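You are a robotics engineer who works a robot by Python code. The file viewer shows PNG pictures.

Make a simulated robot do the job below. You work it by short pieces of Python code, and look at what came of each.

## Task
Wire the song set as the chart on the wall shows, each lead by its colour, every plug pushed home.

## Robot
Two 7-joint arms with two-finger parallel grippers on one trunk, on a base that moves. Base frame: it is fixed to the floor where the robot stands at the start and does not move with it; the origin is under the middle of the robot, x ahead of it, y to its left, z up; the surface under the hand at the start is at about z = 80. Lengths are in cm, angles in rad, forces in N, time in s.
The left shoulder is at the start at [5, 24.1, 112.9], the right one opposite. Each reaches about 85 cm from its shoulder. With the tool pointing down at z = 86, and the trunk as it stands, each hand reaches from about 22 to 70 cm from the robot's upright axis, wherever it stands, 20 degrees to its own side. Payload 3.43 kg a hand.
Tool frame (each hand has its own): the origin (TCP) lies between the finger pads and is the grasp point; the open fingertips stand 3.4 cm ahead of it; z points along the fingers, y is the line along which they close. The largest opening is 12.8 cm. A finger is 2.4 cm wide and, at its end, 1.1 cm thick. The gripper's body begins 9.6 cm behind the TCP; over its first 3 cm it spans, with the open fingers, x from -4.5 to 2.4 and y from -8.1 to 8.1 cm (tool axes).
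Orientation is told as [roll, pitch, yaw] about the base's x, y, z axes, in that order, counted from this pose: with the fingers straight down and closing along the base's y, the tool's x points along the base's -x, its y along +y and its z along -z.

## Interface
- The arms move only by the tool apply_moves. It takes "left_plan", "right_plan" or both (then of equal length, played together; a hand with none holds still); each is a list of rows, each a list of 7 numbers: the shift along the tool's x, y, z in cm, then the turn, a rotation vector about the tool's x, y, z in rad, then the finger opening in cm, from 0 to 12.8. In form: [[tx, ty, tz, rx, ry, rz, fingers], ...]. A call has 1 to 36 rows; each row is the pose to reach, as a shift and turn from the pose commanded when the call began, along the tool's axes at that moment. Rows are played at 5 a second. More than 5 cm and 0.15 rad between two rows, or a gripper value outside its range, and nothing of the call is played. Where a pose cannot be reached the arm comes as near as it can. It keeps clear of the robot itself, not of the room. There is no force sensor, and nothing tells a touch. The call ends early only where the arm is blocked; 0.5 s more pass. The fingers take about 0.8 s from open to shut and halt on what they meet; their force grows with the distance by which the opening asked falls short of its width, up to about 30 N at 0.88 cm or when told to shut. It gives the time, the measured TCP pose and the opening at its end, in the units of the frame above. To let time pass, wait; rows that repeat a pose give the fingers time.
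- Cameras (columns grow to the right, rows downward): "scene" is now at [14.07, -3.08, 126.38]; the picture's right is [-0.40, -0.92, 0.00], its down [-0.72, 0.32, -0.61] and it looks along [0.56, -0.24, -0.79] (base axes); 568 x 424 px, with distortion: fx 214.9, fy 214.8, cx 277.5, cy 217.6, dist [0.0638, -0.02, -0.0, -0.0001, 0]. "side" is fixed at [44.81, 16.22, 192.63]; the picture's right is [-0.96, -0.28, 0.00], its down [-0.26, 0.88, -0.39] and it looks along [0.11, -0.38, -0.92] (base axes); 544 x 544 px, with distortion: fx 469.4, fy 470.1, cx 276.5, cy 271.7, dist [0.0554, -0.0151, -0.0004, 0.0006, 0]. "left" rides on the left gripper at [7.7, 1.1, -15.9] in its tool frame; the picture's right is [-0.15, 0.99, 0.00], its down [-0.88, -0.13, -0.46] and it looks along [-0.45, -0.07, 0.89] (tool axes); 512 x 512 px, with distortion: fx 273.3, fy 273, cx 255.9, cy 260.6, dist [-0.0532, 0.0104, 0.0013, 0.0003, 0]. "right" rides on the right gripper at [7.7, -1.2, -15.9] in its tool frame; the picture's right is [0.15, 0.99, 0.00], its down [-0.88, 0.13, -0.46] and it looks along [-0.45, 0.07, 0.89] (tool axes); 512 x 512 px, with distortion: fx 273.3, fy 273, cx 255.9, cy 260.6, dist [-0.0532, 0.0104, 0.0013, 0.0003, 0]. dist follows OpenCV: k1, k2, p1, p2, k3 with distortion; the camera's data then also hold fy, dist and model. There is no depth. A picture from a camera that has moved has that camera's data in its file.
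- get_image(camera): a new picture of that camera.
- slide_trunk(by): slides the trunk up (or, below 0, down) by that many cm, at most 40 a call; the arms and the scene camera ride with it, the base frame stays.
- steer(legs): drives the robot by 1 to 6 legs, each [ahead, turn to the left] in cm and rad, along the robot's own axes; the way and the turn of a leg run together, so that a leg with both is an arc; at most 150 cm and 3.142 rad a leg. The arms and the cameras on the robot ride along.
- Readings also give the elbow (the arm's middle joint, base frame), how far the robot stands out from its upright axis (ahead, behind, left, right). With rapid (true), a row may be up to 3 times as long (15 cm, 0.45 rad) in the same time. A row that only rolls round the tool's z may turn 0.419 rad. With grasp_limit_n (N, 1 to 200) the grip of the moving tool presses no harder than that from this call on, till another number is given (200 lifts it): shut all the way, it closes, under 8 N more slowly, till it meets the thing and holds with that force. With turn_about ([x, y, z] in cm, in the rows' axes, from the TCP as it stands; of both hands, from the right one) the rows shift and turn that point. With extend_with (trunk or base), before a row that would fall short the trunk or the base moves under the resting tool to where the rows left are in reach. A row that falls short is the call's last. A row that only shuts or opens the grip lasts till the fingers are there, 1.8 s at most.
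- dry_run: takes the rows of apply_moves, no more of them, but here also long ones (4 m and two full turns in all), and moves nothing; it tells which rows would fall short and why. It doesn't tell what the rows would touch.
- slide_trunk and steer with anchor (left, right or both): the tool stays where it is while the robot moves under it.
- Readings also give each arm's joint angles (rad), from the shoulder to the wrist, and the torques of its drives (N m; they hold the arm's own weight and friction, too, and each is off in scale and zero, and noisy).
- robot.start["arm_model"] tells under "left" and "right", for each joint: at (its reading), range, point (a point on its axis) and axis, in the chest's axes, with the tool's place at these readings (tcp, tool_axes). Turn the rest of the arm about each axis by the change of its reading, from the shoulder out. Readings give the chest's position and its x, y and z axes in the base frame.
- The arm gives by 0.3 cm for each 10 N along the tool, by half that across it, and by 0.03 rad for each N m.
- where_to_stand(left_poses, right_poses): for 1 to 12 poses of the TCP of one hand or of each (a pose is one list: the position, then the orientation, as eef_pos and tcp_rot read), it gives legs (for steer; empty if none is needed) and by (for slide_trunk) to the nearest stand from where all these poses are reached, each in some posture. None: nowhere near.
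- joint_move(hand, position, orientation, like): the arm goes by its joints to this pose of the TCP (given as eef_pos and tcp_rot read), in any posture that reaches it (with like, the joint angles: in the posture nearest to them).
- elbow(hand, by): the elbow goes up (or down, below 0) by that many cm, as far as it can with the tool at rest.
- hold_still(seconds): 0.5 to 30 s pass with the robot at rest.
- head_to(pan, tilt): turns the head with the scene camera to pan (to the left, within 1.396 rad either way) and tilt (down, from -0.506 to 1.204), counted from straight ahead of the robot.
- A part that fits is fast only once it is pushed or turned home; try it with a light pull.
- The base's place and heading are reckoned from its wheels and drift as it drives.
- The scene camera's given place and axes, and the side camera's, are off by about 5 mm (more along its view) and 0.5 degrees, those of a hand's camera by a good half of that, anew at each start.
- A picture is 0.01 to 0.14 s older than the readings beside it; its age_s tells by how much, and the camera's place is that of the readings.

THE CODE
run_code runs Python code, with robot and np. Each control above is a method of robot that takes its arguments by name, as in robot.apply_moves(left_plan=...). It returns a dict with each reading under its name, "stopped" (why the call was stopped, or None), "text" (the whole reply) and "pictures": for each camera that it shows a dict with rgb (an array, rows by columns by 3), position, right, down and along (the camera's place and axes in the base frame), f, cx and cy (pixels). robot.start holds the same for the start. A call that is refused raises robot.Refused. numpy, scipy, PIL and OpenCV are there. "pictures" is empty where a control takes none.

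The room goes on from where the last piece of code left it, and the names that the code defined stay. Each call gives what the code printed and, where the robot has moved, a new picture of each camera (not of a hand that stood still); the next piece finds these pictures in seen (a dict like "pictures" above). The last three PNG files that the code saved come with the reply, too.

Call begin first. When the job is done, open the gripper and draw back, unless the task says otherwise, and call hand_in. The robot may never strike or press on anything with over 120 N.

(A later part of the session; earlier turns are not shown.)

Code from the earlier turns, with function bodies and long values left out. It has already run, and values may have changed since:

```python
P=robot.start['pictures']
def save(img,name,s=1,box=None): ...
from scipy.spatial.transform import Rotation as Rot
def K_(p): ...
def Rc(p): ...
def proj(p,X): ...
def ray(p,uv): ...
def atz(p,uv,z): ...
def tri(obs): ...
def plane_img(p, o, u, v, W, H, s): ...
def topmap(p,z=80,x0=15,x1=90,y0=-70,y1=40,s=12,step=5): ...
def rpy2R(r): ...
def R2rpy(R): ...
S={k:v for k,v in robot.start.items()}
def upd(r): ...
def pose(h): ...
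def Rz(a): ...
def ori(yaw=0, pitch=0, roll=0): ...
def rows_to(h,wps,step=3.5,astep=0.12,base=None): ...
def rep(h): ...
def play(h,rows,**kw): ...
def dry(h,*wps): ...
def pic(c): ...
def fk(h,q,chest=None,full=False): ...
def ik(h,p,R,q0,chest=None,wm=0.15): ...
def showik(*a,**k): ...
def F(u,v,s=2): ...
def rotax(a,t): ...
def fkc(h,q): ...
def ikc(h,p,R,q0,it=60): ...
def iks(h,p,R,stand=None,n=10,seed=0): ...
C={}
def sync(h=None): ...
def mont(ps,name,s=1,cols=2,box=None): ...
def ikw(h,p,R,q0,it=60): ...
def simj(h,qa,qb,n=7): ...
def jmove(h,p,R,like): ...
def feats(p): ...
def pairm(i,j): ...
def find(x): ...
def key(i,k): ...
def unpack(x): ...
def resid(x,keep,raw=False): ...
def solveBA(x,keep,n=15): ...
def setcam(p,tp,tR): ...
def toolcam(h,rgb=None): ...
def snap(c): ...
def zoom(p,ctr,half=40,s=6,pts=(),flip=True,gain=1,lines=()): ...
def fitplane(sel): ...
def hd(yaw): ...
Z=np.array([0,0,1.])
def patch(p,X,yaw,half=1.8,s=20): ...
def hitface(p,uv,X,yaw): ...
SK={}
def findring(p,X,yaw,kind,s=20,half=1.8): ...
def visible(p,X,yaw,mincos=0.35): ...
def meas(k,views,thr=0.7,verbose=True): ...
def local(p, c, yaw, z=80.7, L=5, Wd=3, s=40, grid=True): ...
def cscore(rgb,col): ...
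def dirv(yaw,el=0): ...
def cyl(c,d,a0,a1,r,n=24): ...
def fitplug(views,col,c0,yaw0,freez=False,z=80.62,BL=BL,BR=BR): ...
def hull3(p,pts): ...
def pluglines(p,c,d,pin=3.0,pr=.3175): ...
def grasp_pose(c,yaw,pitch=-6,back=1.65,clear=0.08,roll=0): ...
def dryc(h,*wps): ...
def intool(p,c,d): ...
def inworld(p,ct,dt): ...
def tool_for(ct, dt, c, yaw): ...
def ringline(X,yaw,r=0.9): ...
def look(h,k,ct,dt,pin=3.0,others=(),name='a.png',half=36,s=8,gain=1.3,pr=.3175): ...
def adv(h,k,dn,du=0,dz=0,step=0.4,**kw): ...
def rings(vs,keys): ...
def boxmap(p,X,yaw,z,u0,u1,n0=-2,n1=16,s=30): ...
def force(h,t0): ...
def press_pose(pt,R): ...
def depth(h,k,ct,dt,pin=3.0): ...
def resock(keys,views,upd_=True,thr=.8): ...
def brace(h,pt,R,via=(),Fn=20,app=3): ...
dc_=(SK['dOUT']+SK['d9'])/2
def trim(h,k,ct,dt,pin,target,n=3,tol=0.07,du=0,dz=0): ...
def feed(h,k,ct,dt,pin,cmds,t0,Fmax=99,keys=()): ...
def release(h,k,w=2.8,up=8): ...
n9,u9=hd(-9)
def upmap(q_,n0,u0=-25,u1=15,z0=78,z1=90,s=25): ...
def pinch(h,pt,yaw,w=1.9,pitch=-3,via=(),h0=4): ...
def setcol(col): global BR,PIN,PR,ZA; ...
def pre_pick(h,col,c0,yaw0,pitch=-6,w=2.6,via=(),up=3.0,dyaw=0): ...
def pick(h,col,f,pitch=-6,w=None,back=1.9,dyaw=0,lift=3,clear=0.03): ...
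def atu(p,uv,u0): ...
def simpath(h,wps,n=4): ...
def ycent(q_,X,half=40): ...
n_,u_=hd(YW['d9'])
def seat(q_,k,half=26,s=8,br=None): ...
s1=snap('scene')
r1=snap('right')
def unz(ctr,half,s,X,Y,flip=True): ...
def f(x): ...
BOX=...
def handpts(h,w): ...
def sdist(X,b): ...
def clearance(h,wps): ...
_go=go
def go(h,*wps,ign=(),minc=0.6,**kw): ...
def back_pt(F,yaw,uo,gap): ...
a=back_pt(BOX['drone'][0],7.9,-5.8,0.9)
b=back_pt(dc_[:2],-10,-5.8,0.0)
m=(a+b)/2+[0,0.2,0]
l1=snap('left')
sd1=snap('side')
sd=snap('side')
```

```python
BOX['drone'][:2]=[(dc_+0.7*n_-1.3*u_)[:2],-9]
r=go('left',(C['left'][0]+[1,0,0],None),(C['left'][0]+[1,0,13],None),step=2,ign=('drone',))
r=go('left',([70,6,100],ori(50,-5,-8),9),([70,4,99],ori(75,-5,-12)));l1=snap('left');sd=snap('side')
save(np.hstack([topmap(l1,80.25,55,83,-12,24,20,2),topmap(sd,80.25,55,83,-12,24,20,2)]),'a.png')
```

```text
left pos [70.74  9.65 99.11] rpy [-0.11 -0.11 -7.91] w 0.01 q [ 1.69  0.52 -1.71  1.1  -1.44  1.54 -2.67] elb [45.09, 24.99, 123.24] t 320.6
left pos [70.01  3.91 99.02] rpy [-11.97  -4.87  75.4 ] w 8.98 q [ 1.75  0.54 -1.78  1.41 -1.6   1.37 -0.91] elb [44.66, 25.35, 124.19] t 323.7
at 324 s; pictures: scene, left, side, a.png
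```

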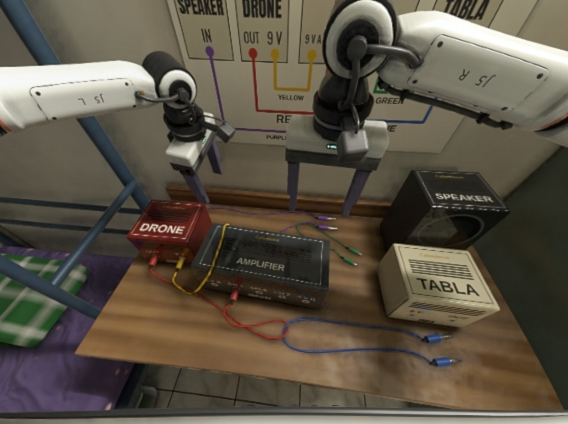

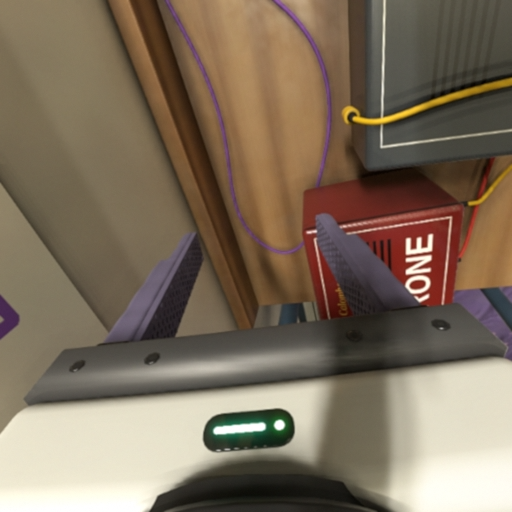

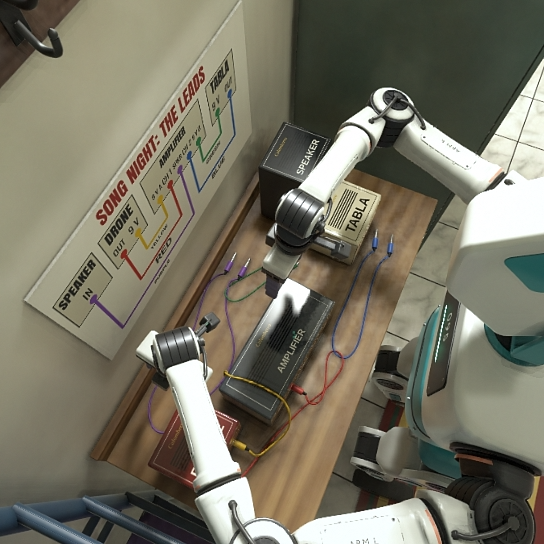

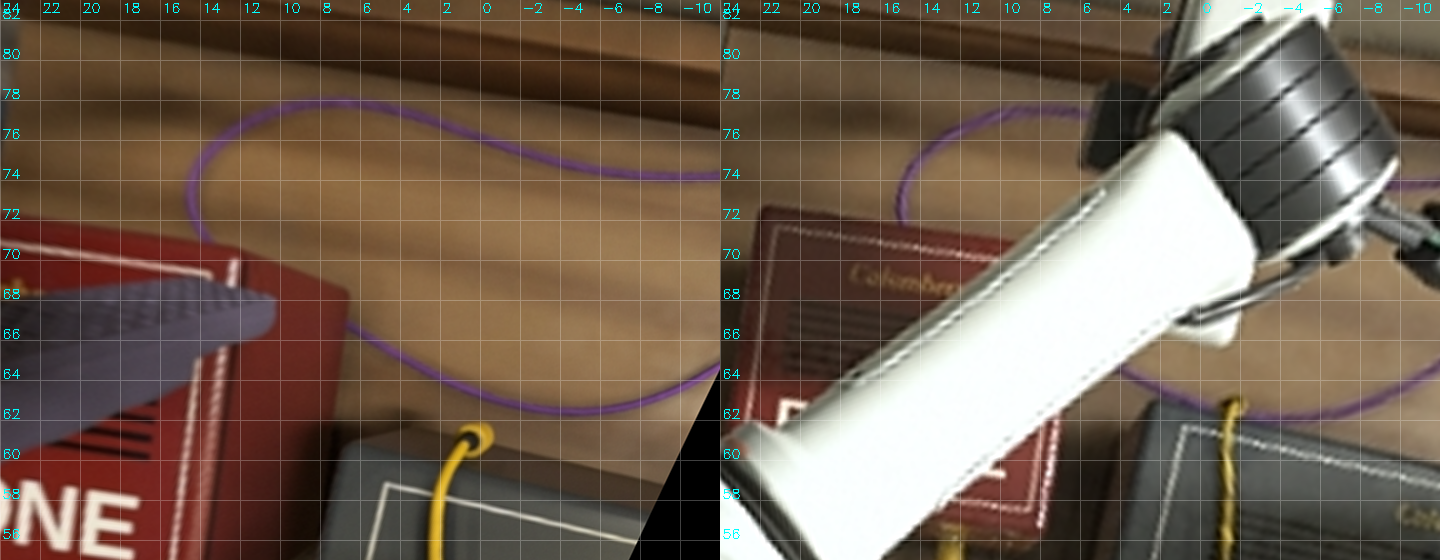

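```python
BOX['drone'][5]=92.3
pp_,Rp_=grasp_pose([65.0,3.5],63,pitch=-6,back=0,clear=0.0)
r=go('left',(pp_+[0,0,14],Rp_,1.7),(pp_+[0,0,3],Rp_),(pp_,Rp_),step=2,minc=0.2)
l0=snap('left');r=go('left',(None,None,0),check=False,hold=1);t0=np.array(S['left_joint torques'])
r=go('left',(pp_+[2.5,-1,0.4],ori(68,-6)),step=0.5,minc=0.2);print(force('left',t0))
r=go('left',(pp_+[5.5,-2,0.9],ori(78,-6,-8)),step=0.5,minc=0.2);print(force('left',t0))
l1=snap('left');save(np.hstack([zoom(q_,(256,240),90,3,gain=1.3) for q_ in(l0,l1)]),'a.png')
```

```text
CLEARANCE left {'amp': -0.2}
Traceback (most recent call last):
  File "code84", line 4, in <module>
    r=go('left',(pp_+[0,0,14],Rp_,1.7),(pp_+[0,0,3],Rp_),(pp_,Rp_),step=2,minc=0.2)
  File "code80", line 34, in go
    if cl: print('CLEARANCE',h,cl);raise RuntimeError('clearance')
                                   ^^^^^^^^^^^^^^^^^^^^^^^^^^^^^^^
RuntimeError: clearance
at 324 s; pictures: none, as the robot has not moved
```

```python
pp_,Rp_=grasp_pose([65.4,4.0],74,pitch=-4,back=0,clear=0.0)
print(clearance('left',[(pp_+[0,0,14],Rp_,1.4),(pp_+[0,0,3],Rp_),(pp_,Rp_)]))
r=go('left',(pp_+[0,0,14],Rp_,1.4),(pp_+[0,0,3],Rp_),(pp_,Rp_),step=2,minc=0.2)
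l0=snap('left');r=go('left',(None,None,0),check=False,hold=1);t0=np.array(S['left_joint torques'])
r=go('left',(pp_+[2.5,-1,0.4],ori(76,-6)),step=0.5,minc=0.2);print(force('left',t0))
r=go('left',(pp_+[5.5,-2,0.9],ori(80,-6,-8)),step=0.5,minc=0.2);print(force('left',t0))
l1=snap('left');save(np.hstack([zoom(q_,(256,240),90,3,gain=1.3) for q_ in(l0,l1)]),'a.png')
```

```text
{'amp': np.float64(0.5906223426919119), 'tabla': np.float64(33.91124890024372), 'drone': np.float64(1.065944553719227), 'spk': np.float64(35.591642504531904), 'wall': np.float64(5.522724141042307), 'rail': np.float64(9.342673663677473), 'cab': np.float64(69.08881665904535), 'ladder': np.float64(21.775266569666368), 'bunk': np.float64(26.655242714944272), 'table': np.float64(0.8)}
left pos [65.22  3.81 83.62] rpy [ 0.   -3.95 74.08] w 1.38 q [ 1.48  0.45 -1.86  1.29 -1.62  1.27 -0.93] elb [45.76, 23.01, 117.46] t 326.4
left pos [65.25  3.85 83.63] rpy [ 0.   -4.07 74.08] w 0.31 q [ 1.48  0.45 -1.86  1.29 -1.62  1.27 -0.93] elb [45.76, 23.01, 117.46] t 327.6
left pos [67.79  3.36 83.79] rpy [ 0.46 -6.65 76.2 ] w 0.31 q [ 1.47  0.35 -1.86  1.13 -1.61  1.31 -0.96] elb [46.6, 20.06, 116.81] t 329.4
[ 4.5 -6.4  1.4]
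left pos [70.67  2.24 84.06] rpy [-7.39 -6.47 80.44] w 0.31 q [ 1.47  0.34 -1.86  1.13 -1.7   1.22 -0.85] elb [46.73, 19.82, 116.76] t 331.2
[ 6.9 -5.   1.6]
at 331 s; pictures: scene, left, side, a.png
```

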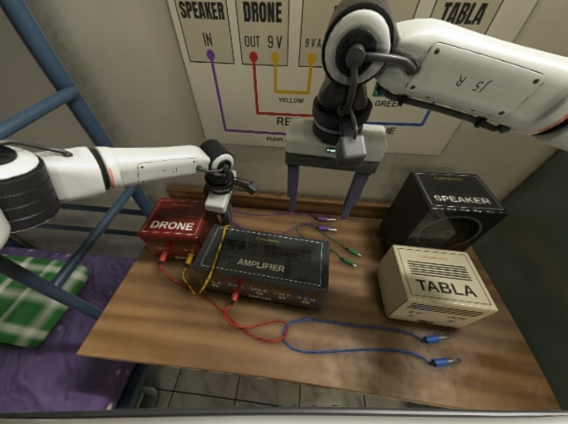

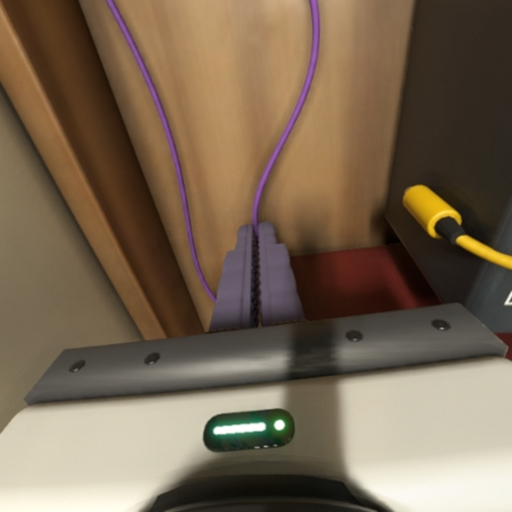

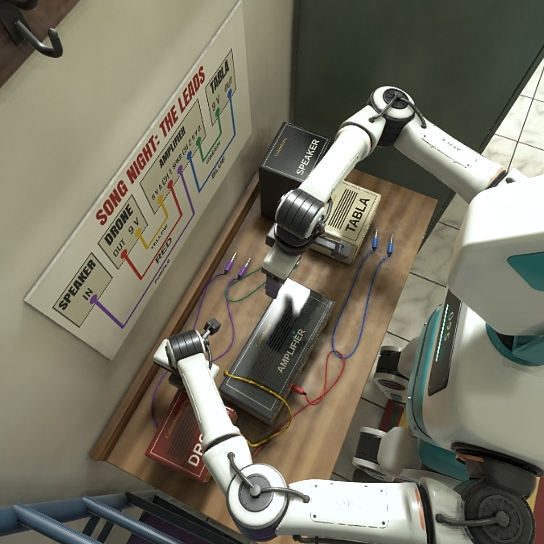

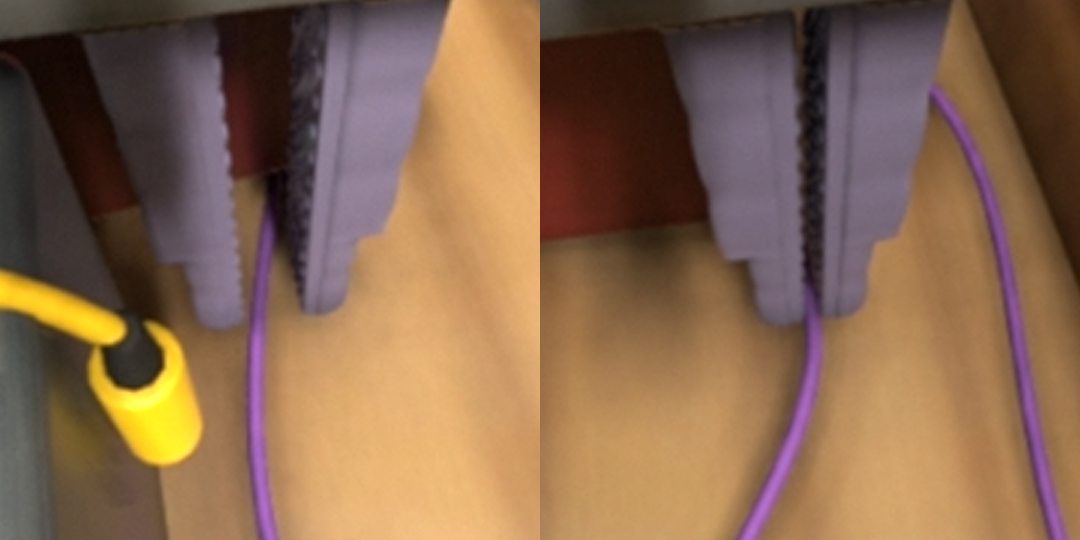

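```python
r=go('left',(None,None,1.3),check=False,quiet=True)
r=go('left',(C['left'][0]+[-0.5,-1,2],None),(C['left'][0]+[-1,-2,14],None),step=1.5,check=False)
r=go('left',([70,3,99],ori(75,-5,-12),9));l1=snap('left')
r=go('left',([60,12,103],ori(10,-10),11));l2=snap('left');sd=snap('side')
save(np.hstack([topmap(l1,80.25,55,83,-8,24,20,2),boxmap(l2,dc_,-10,92.1,-12,10,-3,19,560/22+1e-3)[:560]]),'a.png')
```

```text
left pos [69.94 -0.13 98.44] rpy [-7.91 -6.02 80.04] w 1.33 q [ 1.71  0.36 -1.78  1.26 -1.57  1.44 -0.82] elb [46.5, 20.67, 124.79] t 335.1
left pos [70.21  3.19 99.1 ] rpy [-12.2   -4.98  75.17] w 8.99 q [ 1.72  0.52 -1.77  1.4  -1.62  1.36 -0.89] elb [45.32, 24.78, 124.55] t 336.3
left pos [ 59.9   12.05 103.09] rpy [  0.23 -10.14   9.8 ] w 10.98 q [ 1.85  0.92 -1.76  1.87 -1.56  1.49 -1.98] elb [37.25, 35.3, 126.42] t 338.8
elbow near left 8.3 [[ 37.25  35.3  126.42]]
at 339 s; pictures: scene, left, side, a.png
```

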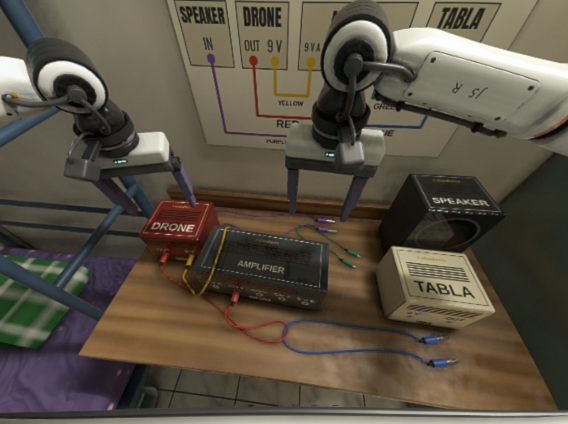

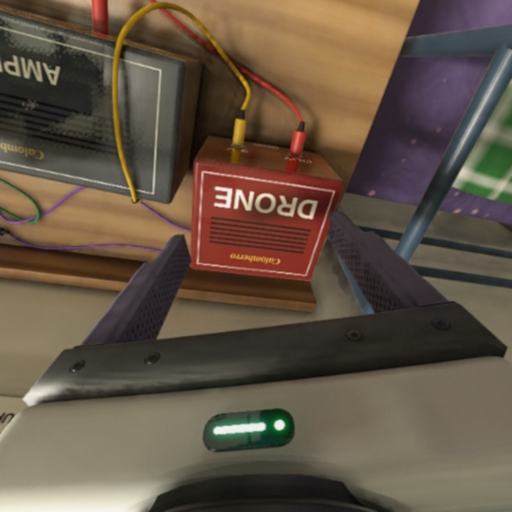

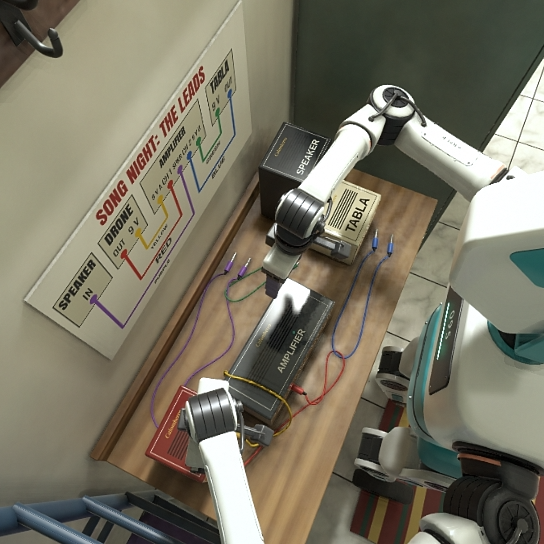

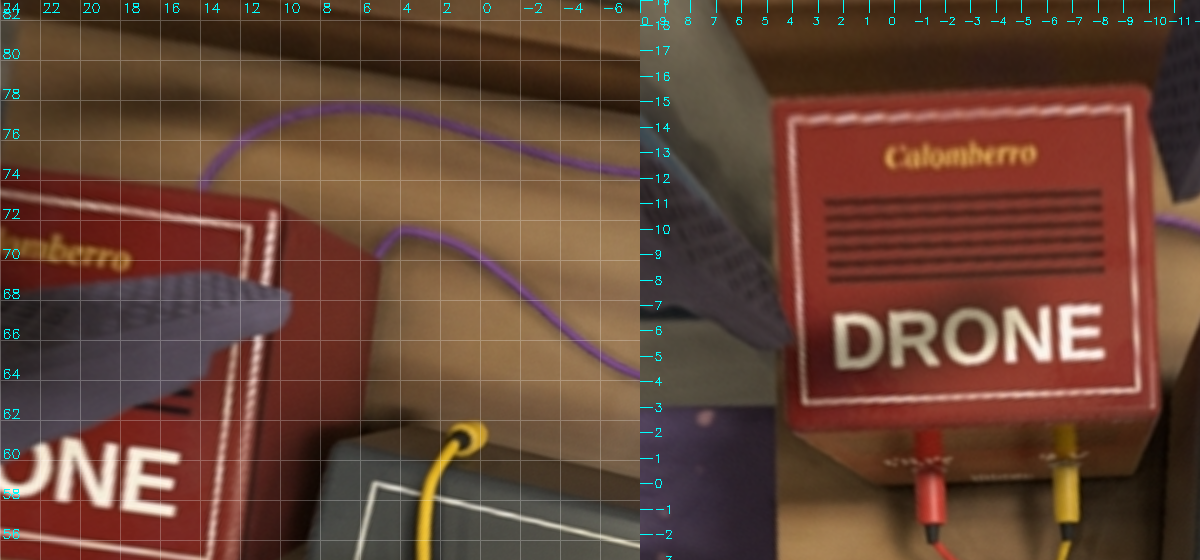

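```python
BOX['drone'][:2]=[np.array([57.98,13.87]),-7.8]
nd,ud=hd(-7.8);tipL=np.r_[BOX['drone'][0],0]+(13+1.2+0.7)*nd+2*ud+Z*90.2;RL=ori(-8,5)
pL_=tipL-3.4*RL[:,2]
r=go('left',([66,13,101],ori(-5,-3),0),(pL_+Z*6,RL),(pL_,RL),step=2,minc=0.3)
pp_,Rp_=grasp_pose([68.6,-1.6],48,pitch=-14,back=0,clear=0.0)
pp_=pp_+dirv(48)*0.6
r=go('right',([60,-14,102],ori(30,-14),2.0),(pp_+[0,0,12],Rp_),(pp_+[0,0,3],Rp_),step=2.5)
r1=snap('right');save(topmap(r1,80.25,58,80,-12,12,24,2),'a.png')
```

```text
STOPPED: stopped in row 5 (left hand): the arm was blocked; the commanded pose is now the measured one
left pos [ 64.48  12.99 101.57] rpy [ 0.29 -4.24 -1.89] w 1.15 q [ 1.78  0.8  -1.75  1.56 -1.48  1.5  -2.39] elb [40.18, 32.54, 125.21] t 340.2
elbow near left 7.9 [[ 40.18  32.54 125.21]]
DRY: right hand would fall short: row 6, 7, 8 (row 6: joint 7 at its end (1 is at the shoulder); short by 0.8 cm and 0.017 rad; another posture of the arm reaches the last pose; with extend_with the robot looks for a place from which the rows are in reach)
Traceback (most recent call last):
  File "code87", line 8, in <module>
    r=go('right',([60,-14,102],ori(30,-14),2.0),(pp_+[0,0,12],Rp_),(pp_+[0,0,3],Rp_),step=2.5)
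  File "code80", line 36, in go
    if r is None: raise RuntimeError('out of reach')
                  ^^^^^^^^^^^^^^^^^^^^^^^^^^^^^^^^^^
RuntimeError: out of reach
at 340 s; pictures: scene, left, side
```

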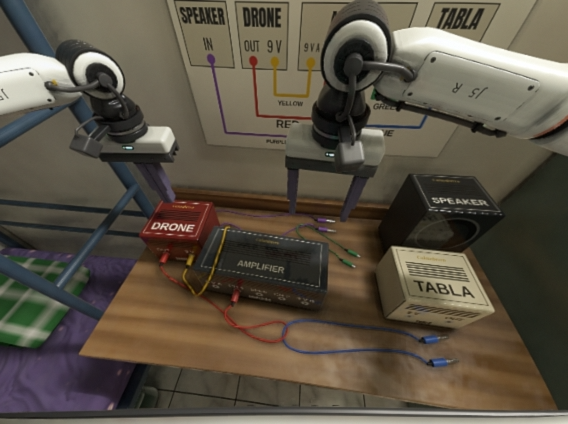

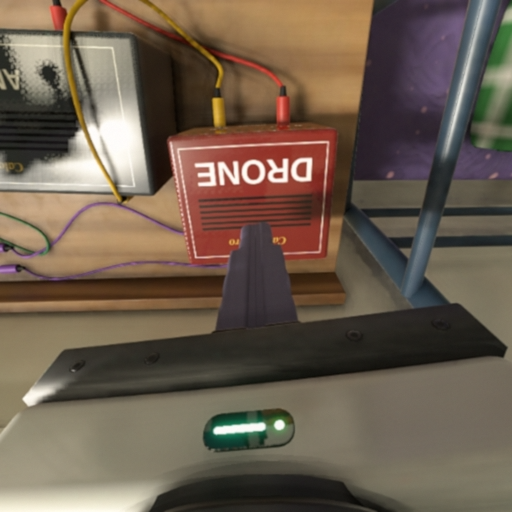

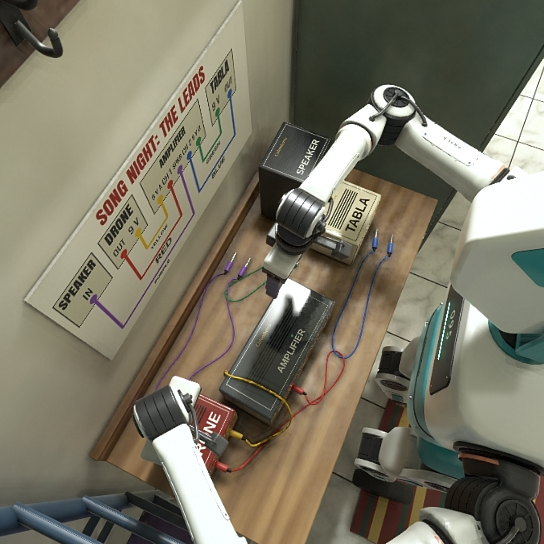

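```python
print(S['left_joint torques'],S['text'][:300])
r=_go('left',([63,7,101.5],ori(0,-5),0),step=1.5)
def simelbow(h,wps):
    q=np.array(S[h+'_joint angles']);cp=np.array(S['chest position']);CA=np.array(S['chest axes']).T;p0,Ra=C[h];E=[]
    for r_ in rows_to(h,wps,3,0.2,base=C[h]):
        q,e,mg,pts=ikc(h,CA.T@(p0+Ra@np.array(r_[:3])-cp),CA.T@Ra@Rot.from_rotvec(r_[3:6]).as_matrix(),q,5)
        W=pts@CA.T+cp;E.append([W[3],(W[3]+W[5])/2])
    return np.array(E)
_go2=go
def go(h,*wps,emin=10,**kw):
    if kw.get('check',True):
        E=simelbow(h,wps)
        for k in('cab','ladder','bunk','spk'):
            d=min(sdist(E[:,0],BOX[k]).min(),sdist(E[:,1],BOX[k]).min()+2.5)
            if d<emin: print('ELBOW',h,k,round(d,1),np.round(E[sdist(E[:,0],BOX[k]).argmin(),0]));raise RuntimeError('elbow')
    r=_go2(h,*wps,**kw)
    if r.get('stopped'): raise RuntimeError('stopped')
    return r
wl=[([70,6,101],ori(-5,-3),0),(pL_+Z*6+[0,-3,0],RL),(pL_+Z*6,RL),(pL_,RL)]
E=simelbow('left',wl);print(np.round(E[:,0]).tolist(),np.round(sdist(E[:,0],BOX['ladder']),1))
print(pp_);showik('right',pp_,Rp_)
for yw in(30,35): print(yw,dryc('right',([60,-14,102],ori(20,-14),2.0),(pp_+[0,0,12],ori(yw,-14)),(pp_,ori(yw,-14)),(pp_+[3,-4,6],ori(yw,-20)))[:120])
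```

```text
[13.26, -1.87, 6.18, 0.84, 0.01, -0.09, -0.06] clock: 340.2
left_eef_pos: [64.48, 12.99, 101.57]
left_tcp_rot: [0.005, -0.074, -0.033]
left_gripper_width: 1.15
left_joint angles: [1.777, 0.805, -1.747, 1.555, -1.482, 1.497, -2.389]
left_joint torques: [13.26, -1.87, 6.18, 0.84, 0.01, -0.09, -0.06]
left_elbow: [40.18, 32.54, 125.21]
right_eef_pos
left pos [ 62.91   6.85 101.55] rpy [-0.06 -5.44  0.  ] w 0.0 q [ 1.77  0.71 -1.73  1.63 -1.5   1.48 -2.18] elb [42.05, 30.36, 125.9] t 341.7
[[43.0, 29.0, 126.0], [44.0, 27.0, 125.0], [45.0, 24.0, 125.0], [46.0, 23.0, 124.0], [47.0, 20.0, 123.0], [46.0, 21.0, 123.0], [46.0, 21.0, 122.0], [46.0, 21.0, 120.0]] [ 7.6  8.5 10.1 11.6 14.5 13.1 13.  13.2]
[68.4944 -1.7173 83.5893]
   [ 1.11 -0.38 -0.89  0.48  0.67 -1.28 -0.16] margin 0.02 elbow [ 41. -24. 110.]
30 right hand would fall short: row 8 (row 8: the arm would meet the robot's body; short by 1.5 cm and 0.0 rad; another pos
35 right hand would fall short: row 8 (row 8: the arm would meet the robot's body; short by 1.0 cm and 0.0 rad; another pos
at 342 s; pictures: scene, left, side
```

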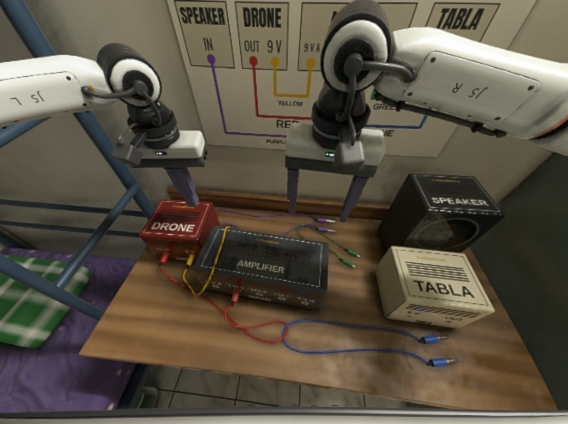

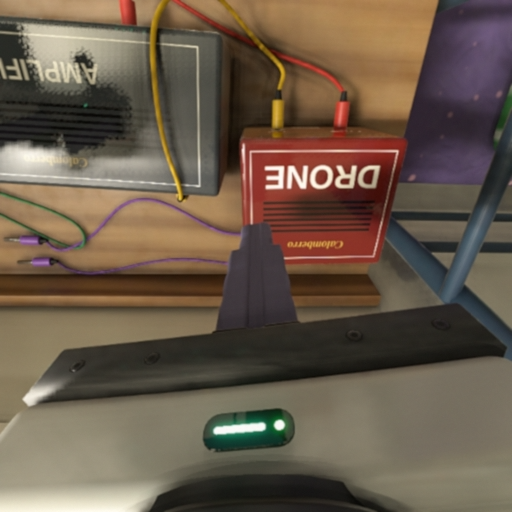

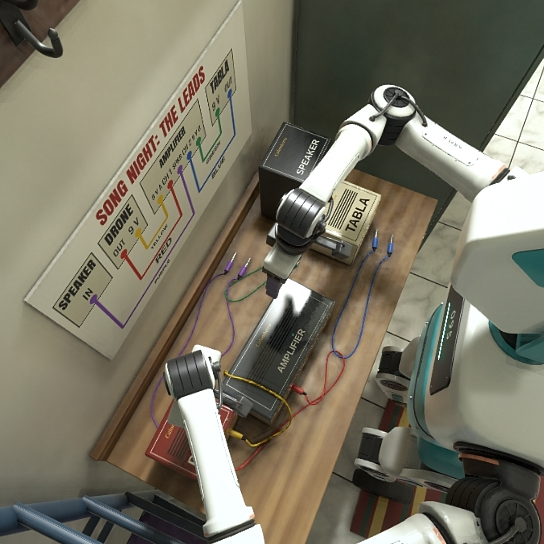

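```python
r=go('left',([67,1,101],ori(0,-5),0),([70,2,101],ori(0,-5)),step=1.5,emin=7)
r=upd(robot.steer(legs=[[0,0.16],[2,0]],anchor='left'));sync();rep('left');rep('right');print(S['robot x, y, heading'])
wl=[(pL_+Z*6+[0,-4,0],RL),(pL_+Z*6,RL),(pL_,RL),(pL_+[-2.5,0,1.6],RL)]
E=simelbow('left',wl);print(np.round(sdist(E[:,0],BOX['ladder']),1),dryc('left',*wl)[:150])
print(dryc('right',([60,-14,102],ori(20,-14),2.0),(pp_+[0,0,12],ori(42,-14)),(pp_,ori(42,-14)),(pp_+[3,-4,6],ori(42,-20)))[:150])
```

```text
left pos [ 70.13   1.88 100.86] rpy [-0.11 -5.27  0.  ] w 0.0 q [ 1.71  0.43 -1.7   1.21 -1.49  1.48 -2.33] elb [46.17, 22.85, 125.19] t 343.8
left pos [ 70.04   2.01 101.08] rpy [ 0.11 -5.21  0.52] w 0.0 q [ 1.71  0.18 -1.71  1.06 -1.46  1.48 -2.38] elb [44.71, 20.91, 125.55] t 346.5
right pos [ 57.03 -13.58 106.26] rpy [ 0.   -5.27 -4.64] w 8.98 q [ 1.65  0.44 -1.39  1.78 -1.54  1.77 -1.6 ] elb [50.19, -42.62, 123.34] t 346.5
[12.44, -11.28, 0.117]
[14.3 15.8 20.3 18.8 17.6 17.5 18.1 12.2] left hand would fall short: row 3, 4 (row 3: joint 7 at its end (1 is at the shoulder); short by 4.1 cm and 0.0 rad; another posture of the arm reache
right hand would fall short: row 5, 6, 7, 8 (row 5: the arm would meet the other arm; short by 2.3 cm and 0.052 rad; another posture of the arm reache
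at 347 s; pictures: scene, right, left, side
```

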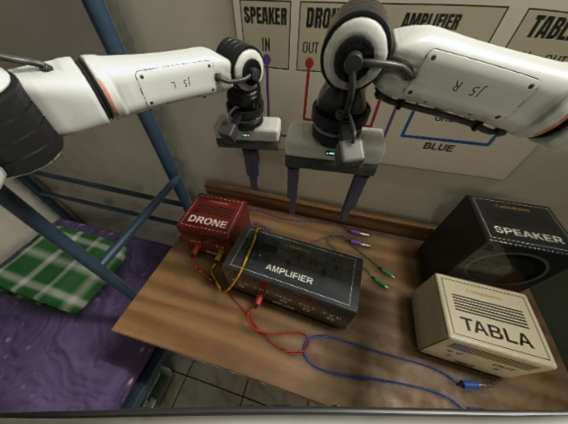

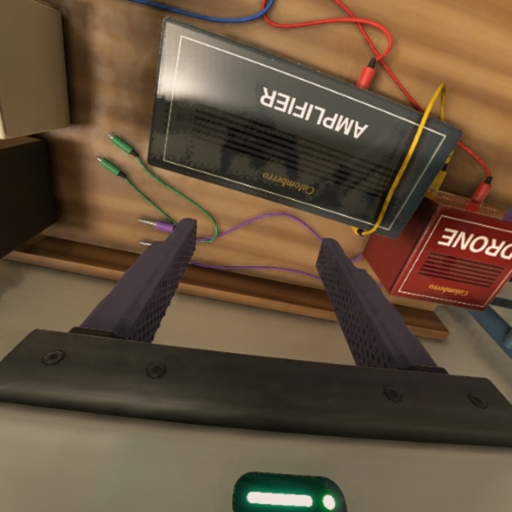

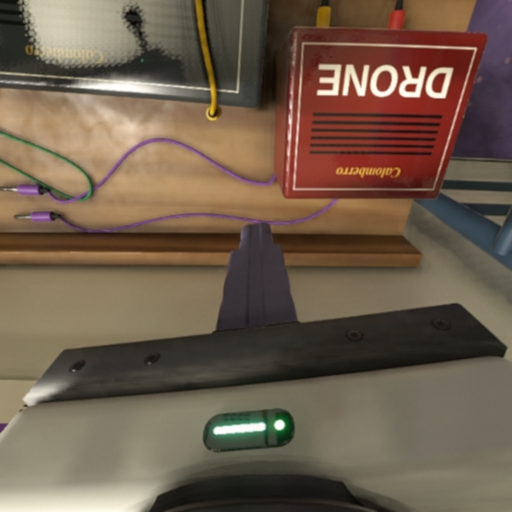

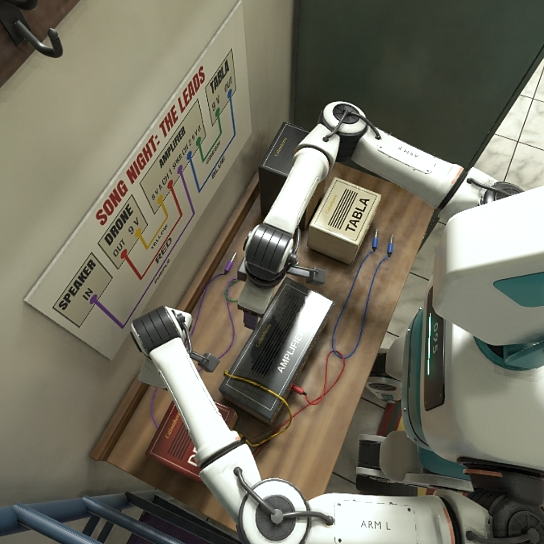

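```python
RL=Rot.from_rotvec(np.radians(3)*ud).as_matrix()@ori(20,0);print(RL[:,2])
tipL=np.r_[BOX['drone'][0],0]+(13+1.6+0.7)*nd+2.5*ud+Z*90.0;pL_=tipL-3.4*RL[:,2]
r=go('left',(pL_+Z*6+[0,-4,0],RL),(pL_+Z*6,RL),(pL_,RL),step=2,minc=0.3)
pp_,Rp_=grasp_pose([68.3,-1.9],44,pitch=-14,back=0,clear=0.0);pp_=pp_+dirv(44)*0.6
r=go('right',([60,-14,102],ori(25,-14),2.0),(pp_+[-1,-3,12],Rp_),(pp_+[0,0,3],Rp_),step=2.5)
r1=snap('right');save(topmap(r1,80.25,58,80,-12,12,24,2),'a.png')
```

```text
[-0.0519  0.0071 -0.9986]
CLEARANCE left {'wall': -0.2}
Traceback (most recent call last):
  File "code90", line 4, in <module>
    r=go('left',(pL_+Z*6+[0,-4,0],RL),(pL_+Z*6,RL),(pL_,RL),step=2,minc=0.3)
  File "code88", line 17, in go
    r=_go2(h,*wps,**kw)
  File "code80", line 34, in go
    if cl: print('CLEARANCE',h,cl);raise RuntimeError('clearance')
                                   ^^^^^^^^^^^^^^^^^^^^^^^^^^^^^^^
RuntimeError: clearance
at 347 s; pictures: none, as the robot has not moved
```

```python
RL=ori(9,0)
tipL=np.r_[BOX['drone'][0],0]+(13+1.47+0.7)*nd+2.0*ud+Z*90.0;pL_=tipL-3.4*RL[:,2]
r=go('left',(pL_+Z*6+[0,-4,0],RL),(pL_+Z*6,RL),(pL_,RL),step=2,minc=0.3)
pp_,Rp_=grasp_pose([68.3,-1.9],44,pitch=-14,back=0,clear=0.0);pp_=pp_+dirv(44)*0.6
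r=go('right',([60,-14,102],ori(25,-14),2.0),(pp_+[-1,-3,12],Rp_),(pp_+[0,0,3],Rp_),step=2.5)
r1=snap('right');save(topmap(r1,80.25,58,80,-12,12,24,2),'a.png')
```

```text
left pos [73.35 13.82 93.23] rpy [-0.06 -0.17  9.22] w 0.0 q [ 1.55  0.22 -1.73  0.69 -1.46  1.45 -2.64] elb [44.61, 22.15, 120.09] t 349.2
right pos [68.16 -1.87 86.67] rpy [  0.11 -13.87  44.  ] w 1.98 q [ 1.33  0.11 -1.57  1.13 -1.87  1.22 -2.73] elb [50.63, -32.11, 113.82] t 352.7
at 353 s; pictures: scene, right, left, side, a.png
```

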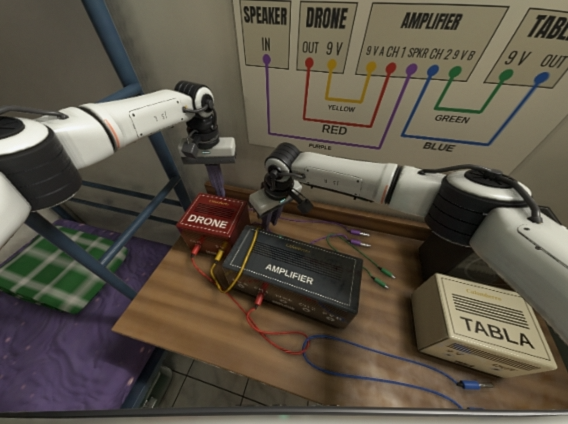

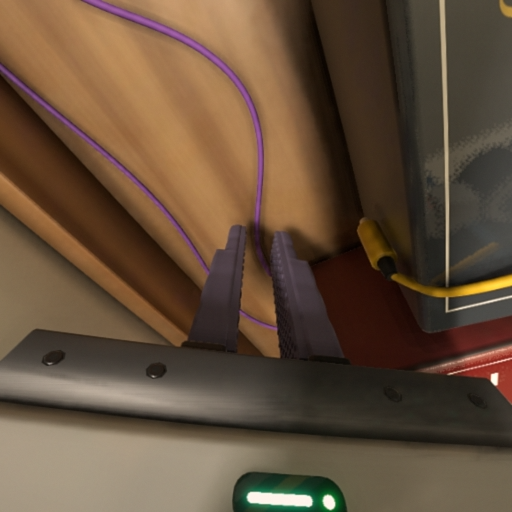

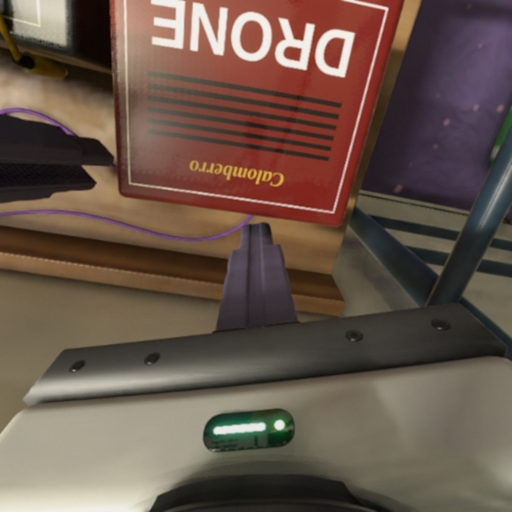

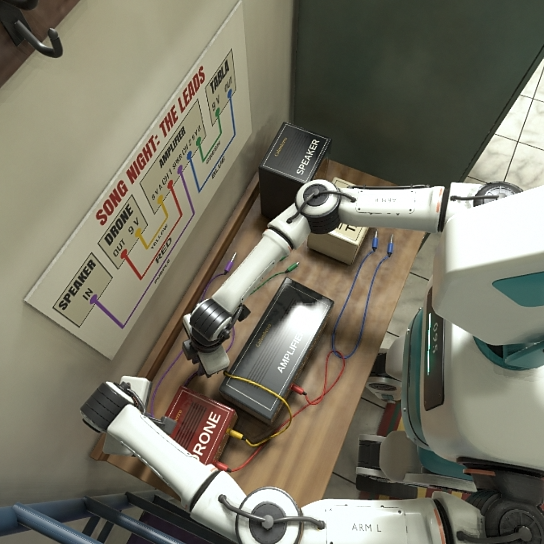

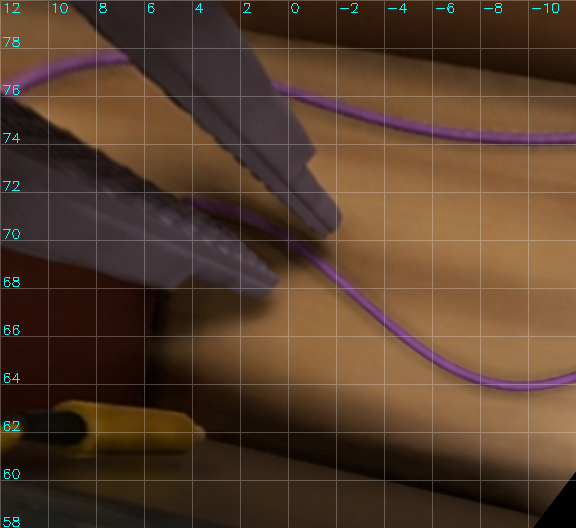

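```python
r=go('right',(pp_,Rp_),step=1,minc=0.2);r=go('right',(None,None,0),check=False,hold=1)
t0R=np.array(S['right_joint torques']);t0L=np.array(S['left_joint torques']);l0=snap('left');r0=snap('right')
r=go('left',(pL_-0.9*nd,RL),(pL_-1.8*nd+0.7*Z,RL),(pL_-2.5*nd+1.4*Z,RL),step=0.25,ign=('drone',));print(force('left',t0L))
l1=snap('left');r1=snap('right');s1=snap('scene')
save(np.hstack([zoom(q_,(330,270),80,3,gain=2) for q_ in(r0,r1)]+[zoom(s1,(210,230),40,6,gain=1.6,flip=False)]),'a.png')
```

```text
right pos [68.14 -1.97 83.57] rpy [  0.   -13.87  44.  ] w 1.98 q [ 1.29  0.09 -1.6   1.09 -1.89  1.17 -2.75] elb [50.05, -31.65, 112.11] t 353.7
right pos [68.14 -1.97 83.57] rpy [  0.   -13.87  44.  ] w 0.29 q [ 1.29  0.09 -1.6   1.09 -1.89  1.17 -2.74] elb [50.11, -31.72, 112.27] t 354.7
ELBOW left ladder 9.8 [ 43.  26. 121.]
Traceback (most recent call last):
  File "code92", line 4, in <module>
    r=go('left',(pL_-0.9*nd,RL),(pL_-1.8*nd+0.7*Z,RL),(pL_-2.5*nd+1.4*Z,RL),step=0.25,ign=('drone',));print(force('left',t0L))
  File "code88", line 16, in go
    if d<emin: print('ELBOW',h,k,round(d,1),np.round(E[sdist(E[:,0],BOX[k]).argmin(),0]));raise RuntimeError('elbow')
                                                                                          ^^^^^^^^^^^^^^^^^^^^^^^^^^^
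RuntimeError: elbow
at 355 s; pictures: scene, right, side
```

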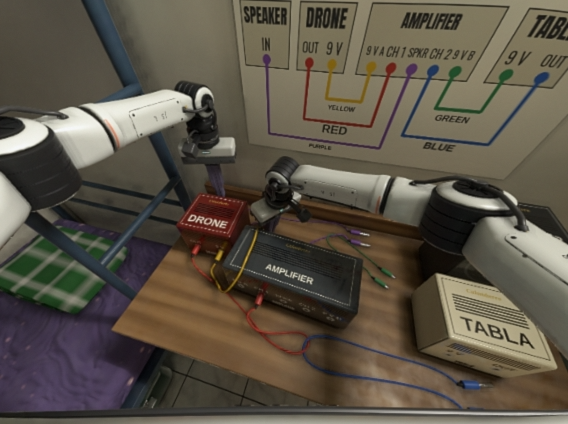

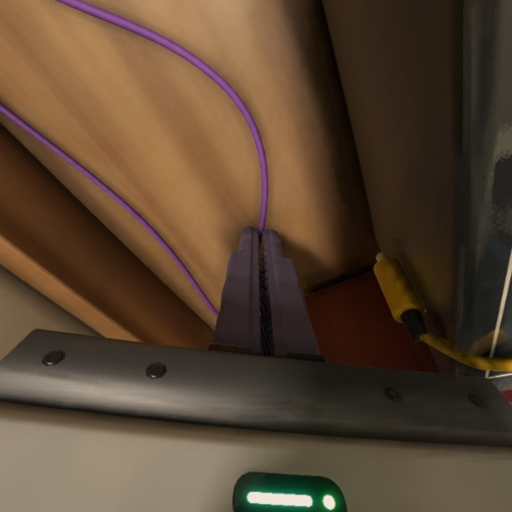

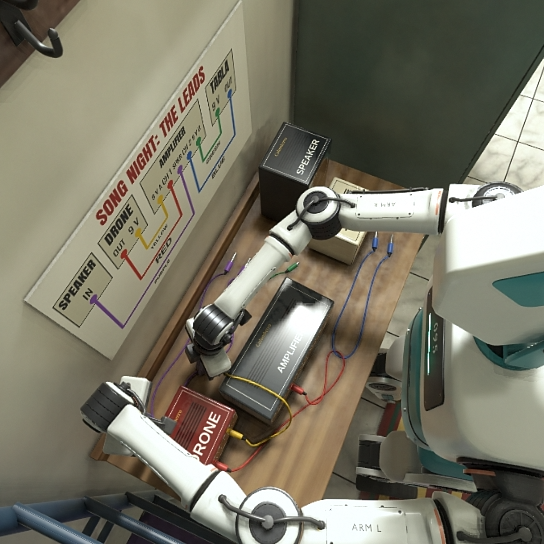

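```python
r=go('left',(pL_-0.9*nd,RL),(pL_-1.8*nd+0.7*Z,RL),(pL_-2.5*nd+1.4*Z,RL),step=0.25,ign=('drone',),emin=9);print(force('left',t0L))
l1=snap('left');r1=snap('right');s1=snap('scene')
save(np.hstack([zoom(q_,(330,270),80,3,gain=2) for q_ in(r0,r1)]+[zoom(s1,(210,230),40,6,gain=1.6,flip=False)]),'a.png')
```

```text
left pos [70.99 14.24 94.81] rpy [-0.06 -0.74  9.11] w 0.0 q [ 1.6   0.35 -1.73  0.95 -1.47  1.45 -2.52] elb [43.14, 25.9, 121.3] t 357.8
[-5.   0.8  2.2]
at 358 s; pictures: scene, left, side, a.png
```

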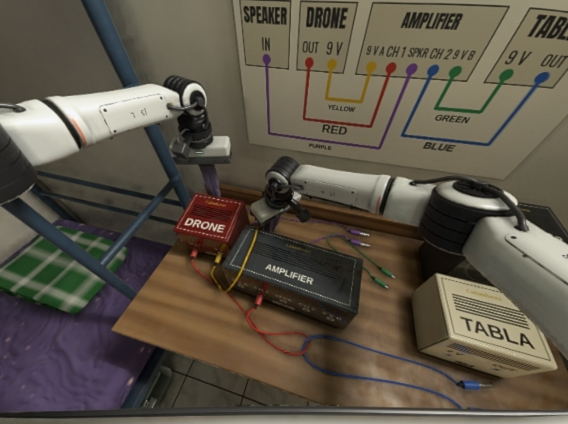

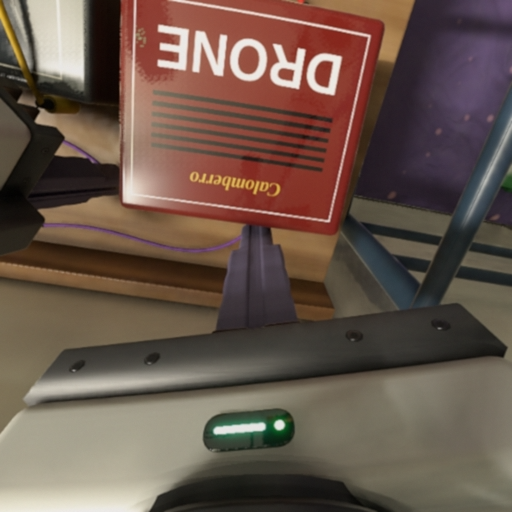

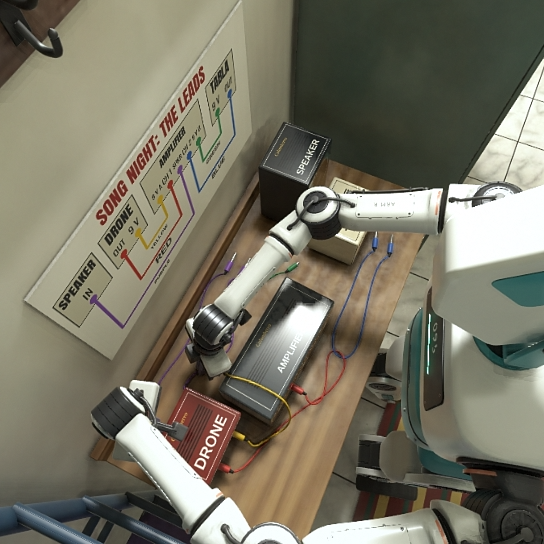

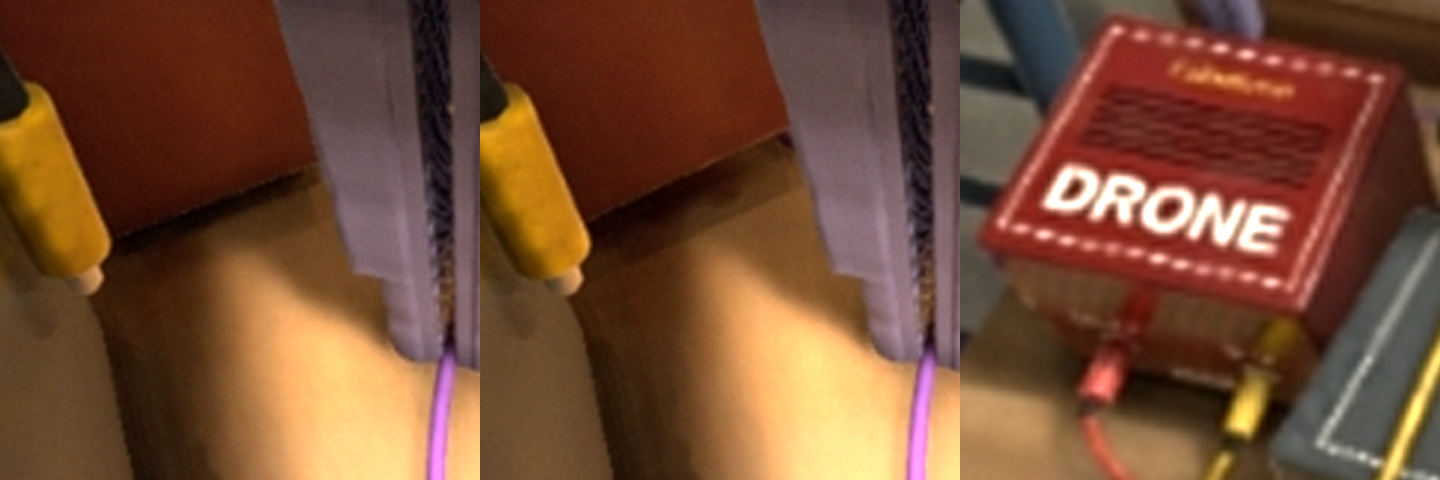

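```python
r=go('right',(pp_+[2,-4,0.4],ori(48,-14)),step=0.6,minc=0.2);print(force('right',t0R),force('left',t0L))
r=go('right',(pp_+[3,-11,3],ori(45,-20)),step=0.8,minc=0.2);print(force('right',t0R),force('left',t0L))
l1=snap('left');r1=snap('right');sd=snap('side')
save(np.hstack([topmap(q_,80.25,58,82,-24,22,14,2) for q_ in(l1,sd)]),'a.png')
```

```text
right pos [70.15 -5.96 83.69] rpy [  0.23 -13.69  47.9 ] w 0.29 q [ 1.29  0.19 -1.58  1.1  -1.84  1.16 -2.91] elb [50.2, -34.47, 112.41] t 359.9
[ 0.1 -0.9  2.6] [-4.6  0.8  1.9]
right pos [ 71.25 -12.87  86.35] rpy [  0.4  -19.82  45.15] w 0.29 q [ 1.31  0.48 -1.56  1.39 -1.88  1.09 -2.85] elb [49.26, -43.29, 113.6] t 362.4
[-0.2 -1.1  3.4] [-4.7  1.1  2. ]
at 362 s; pictures: scene, right, side, a.png
```

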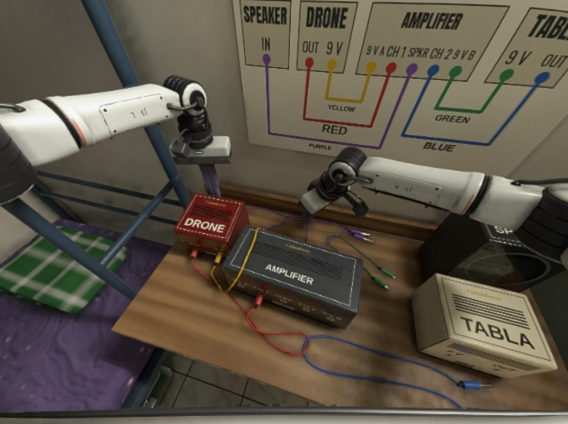

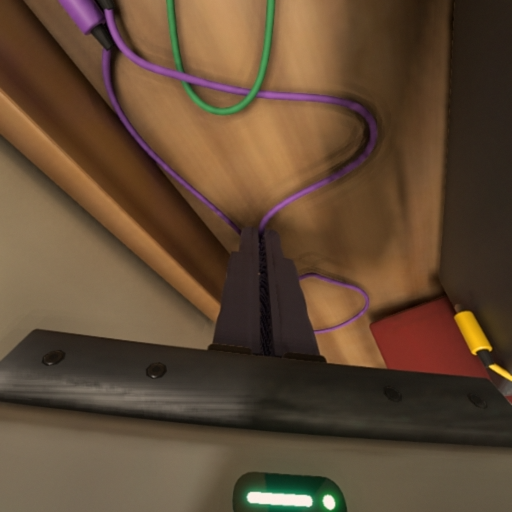

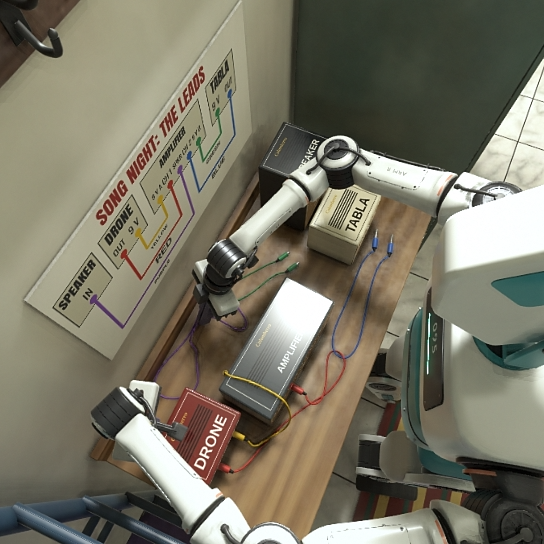

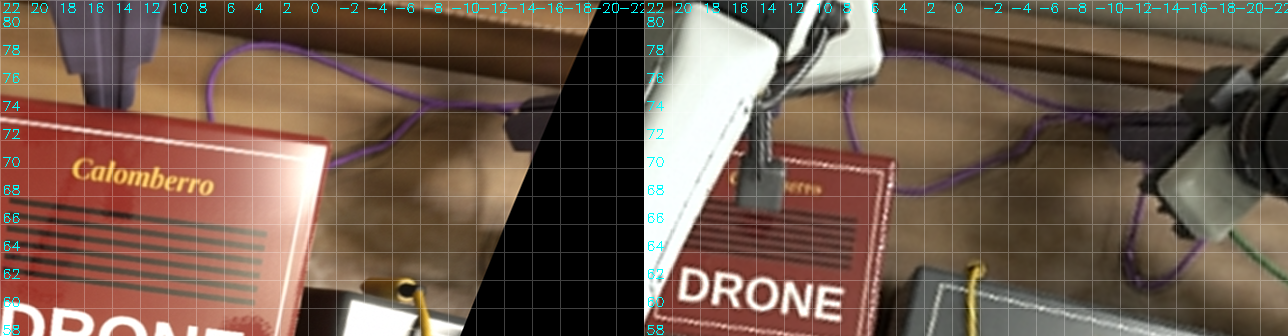

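```python
r=go('right',(pp_+[3,-14,10],ori(42,-22)),step=1,minc=0.2)
r=go('left',(pL_-1.8*nd+0.7*Z,RL),(pL_-0.9*nd,RL),(pL_+0.1*nd,RL),step=0.25,ign=('drone',),emin=9);print(force('left',t0L))
r1=snap('right');sd=snap('side')
save(np.hstack([topmap(q_,80.25,58,82,-24,22,14,2) for q_ in(r1,sd)]),'a.png')
```

```text
right pos [ 71.38 -15.92  93.44] rpy [  0.23 -21.83  41.88] w 0.29 q [ 1.4   0.6  -1.5   1.54 -1.83  1.18 -2.79] elb [48.3, -47.2, 116.33] t 364.5
left pos [73.47 13.74 93.46] rpy [ 0.06 -0.17  9.05] w 0.0 q [ 1.55  0.22 -1.72  0.68 -1.46  1.46 -2.64] elb [44.69, 21.58, 120.14] t 367.6
[ 0.4  0.2 -0.5]
at 368 s; pictures: scene, right, left, side, a.png
```

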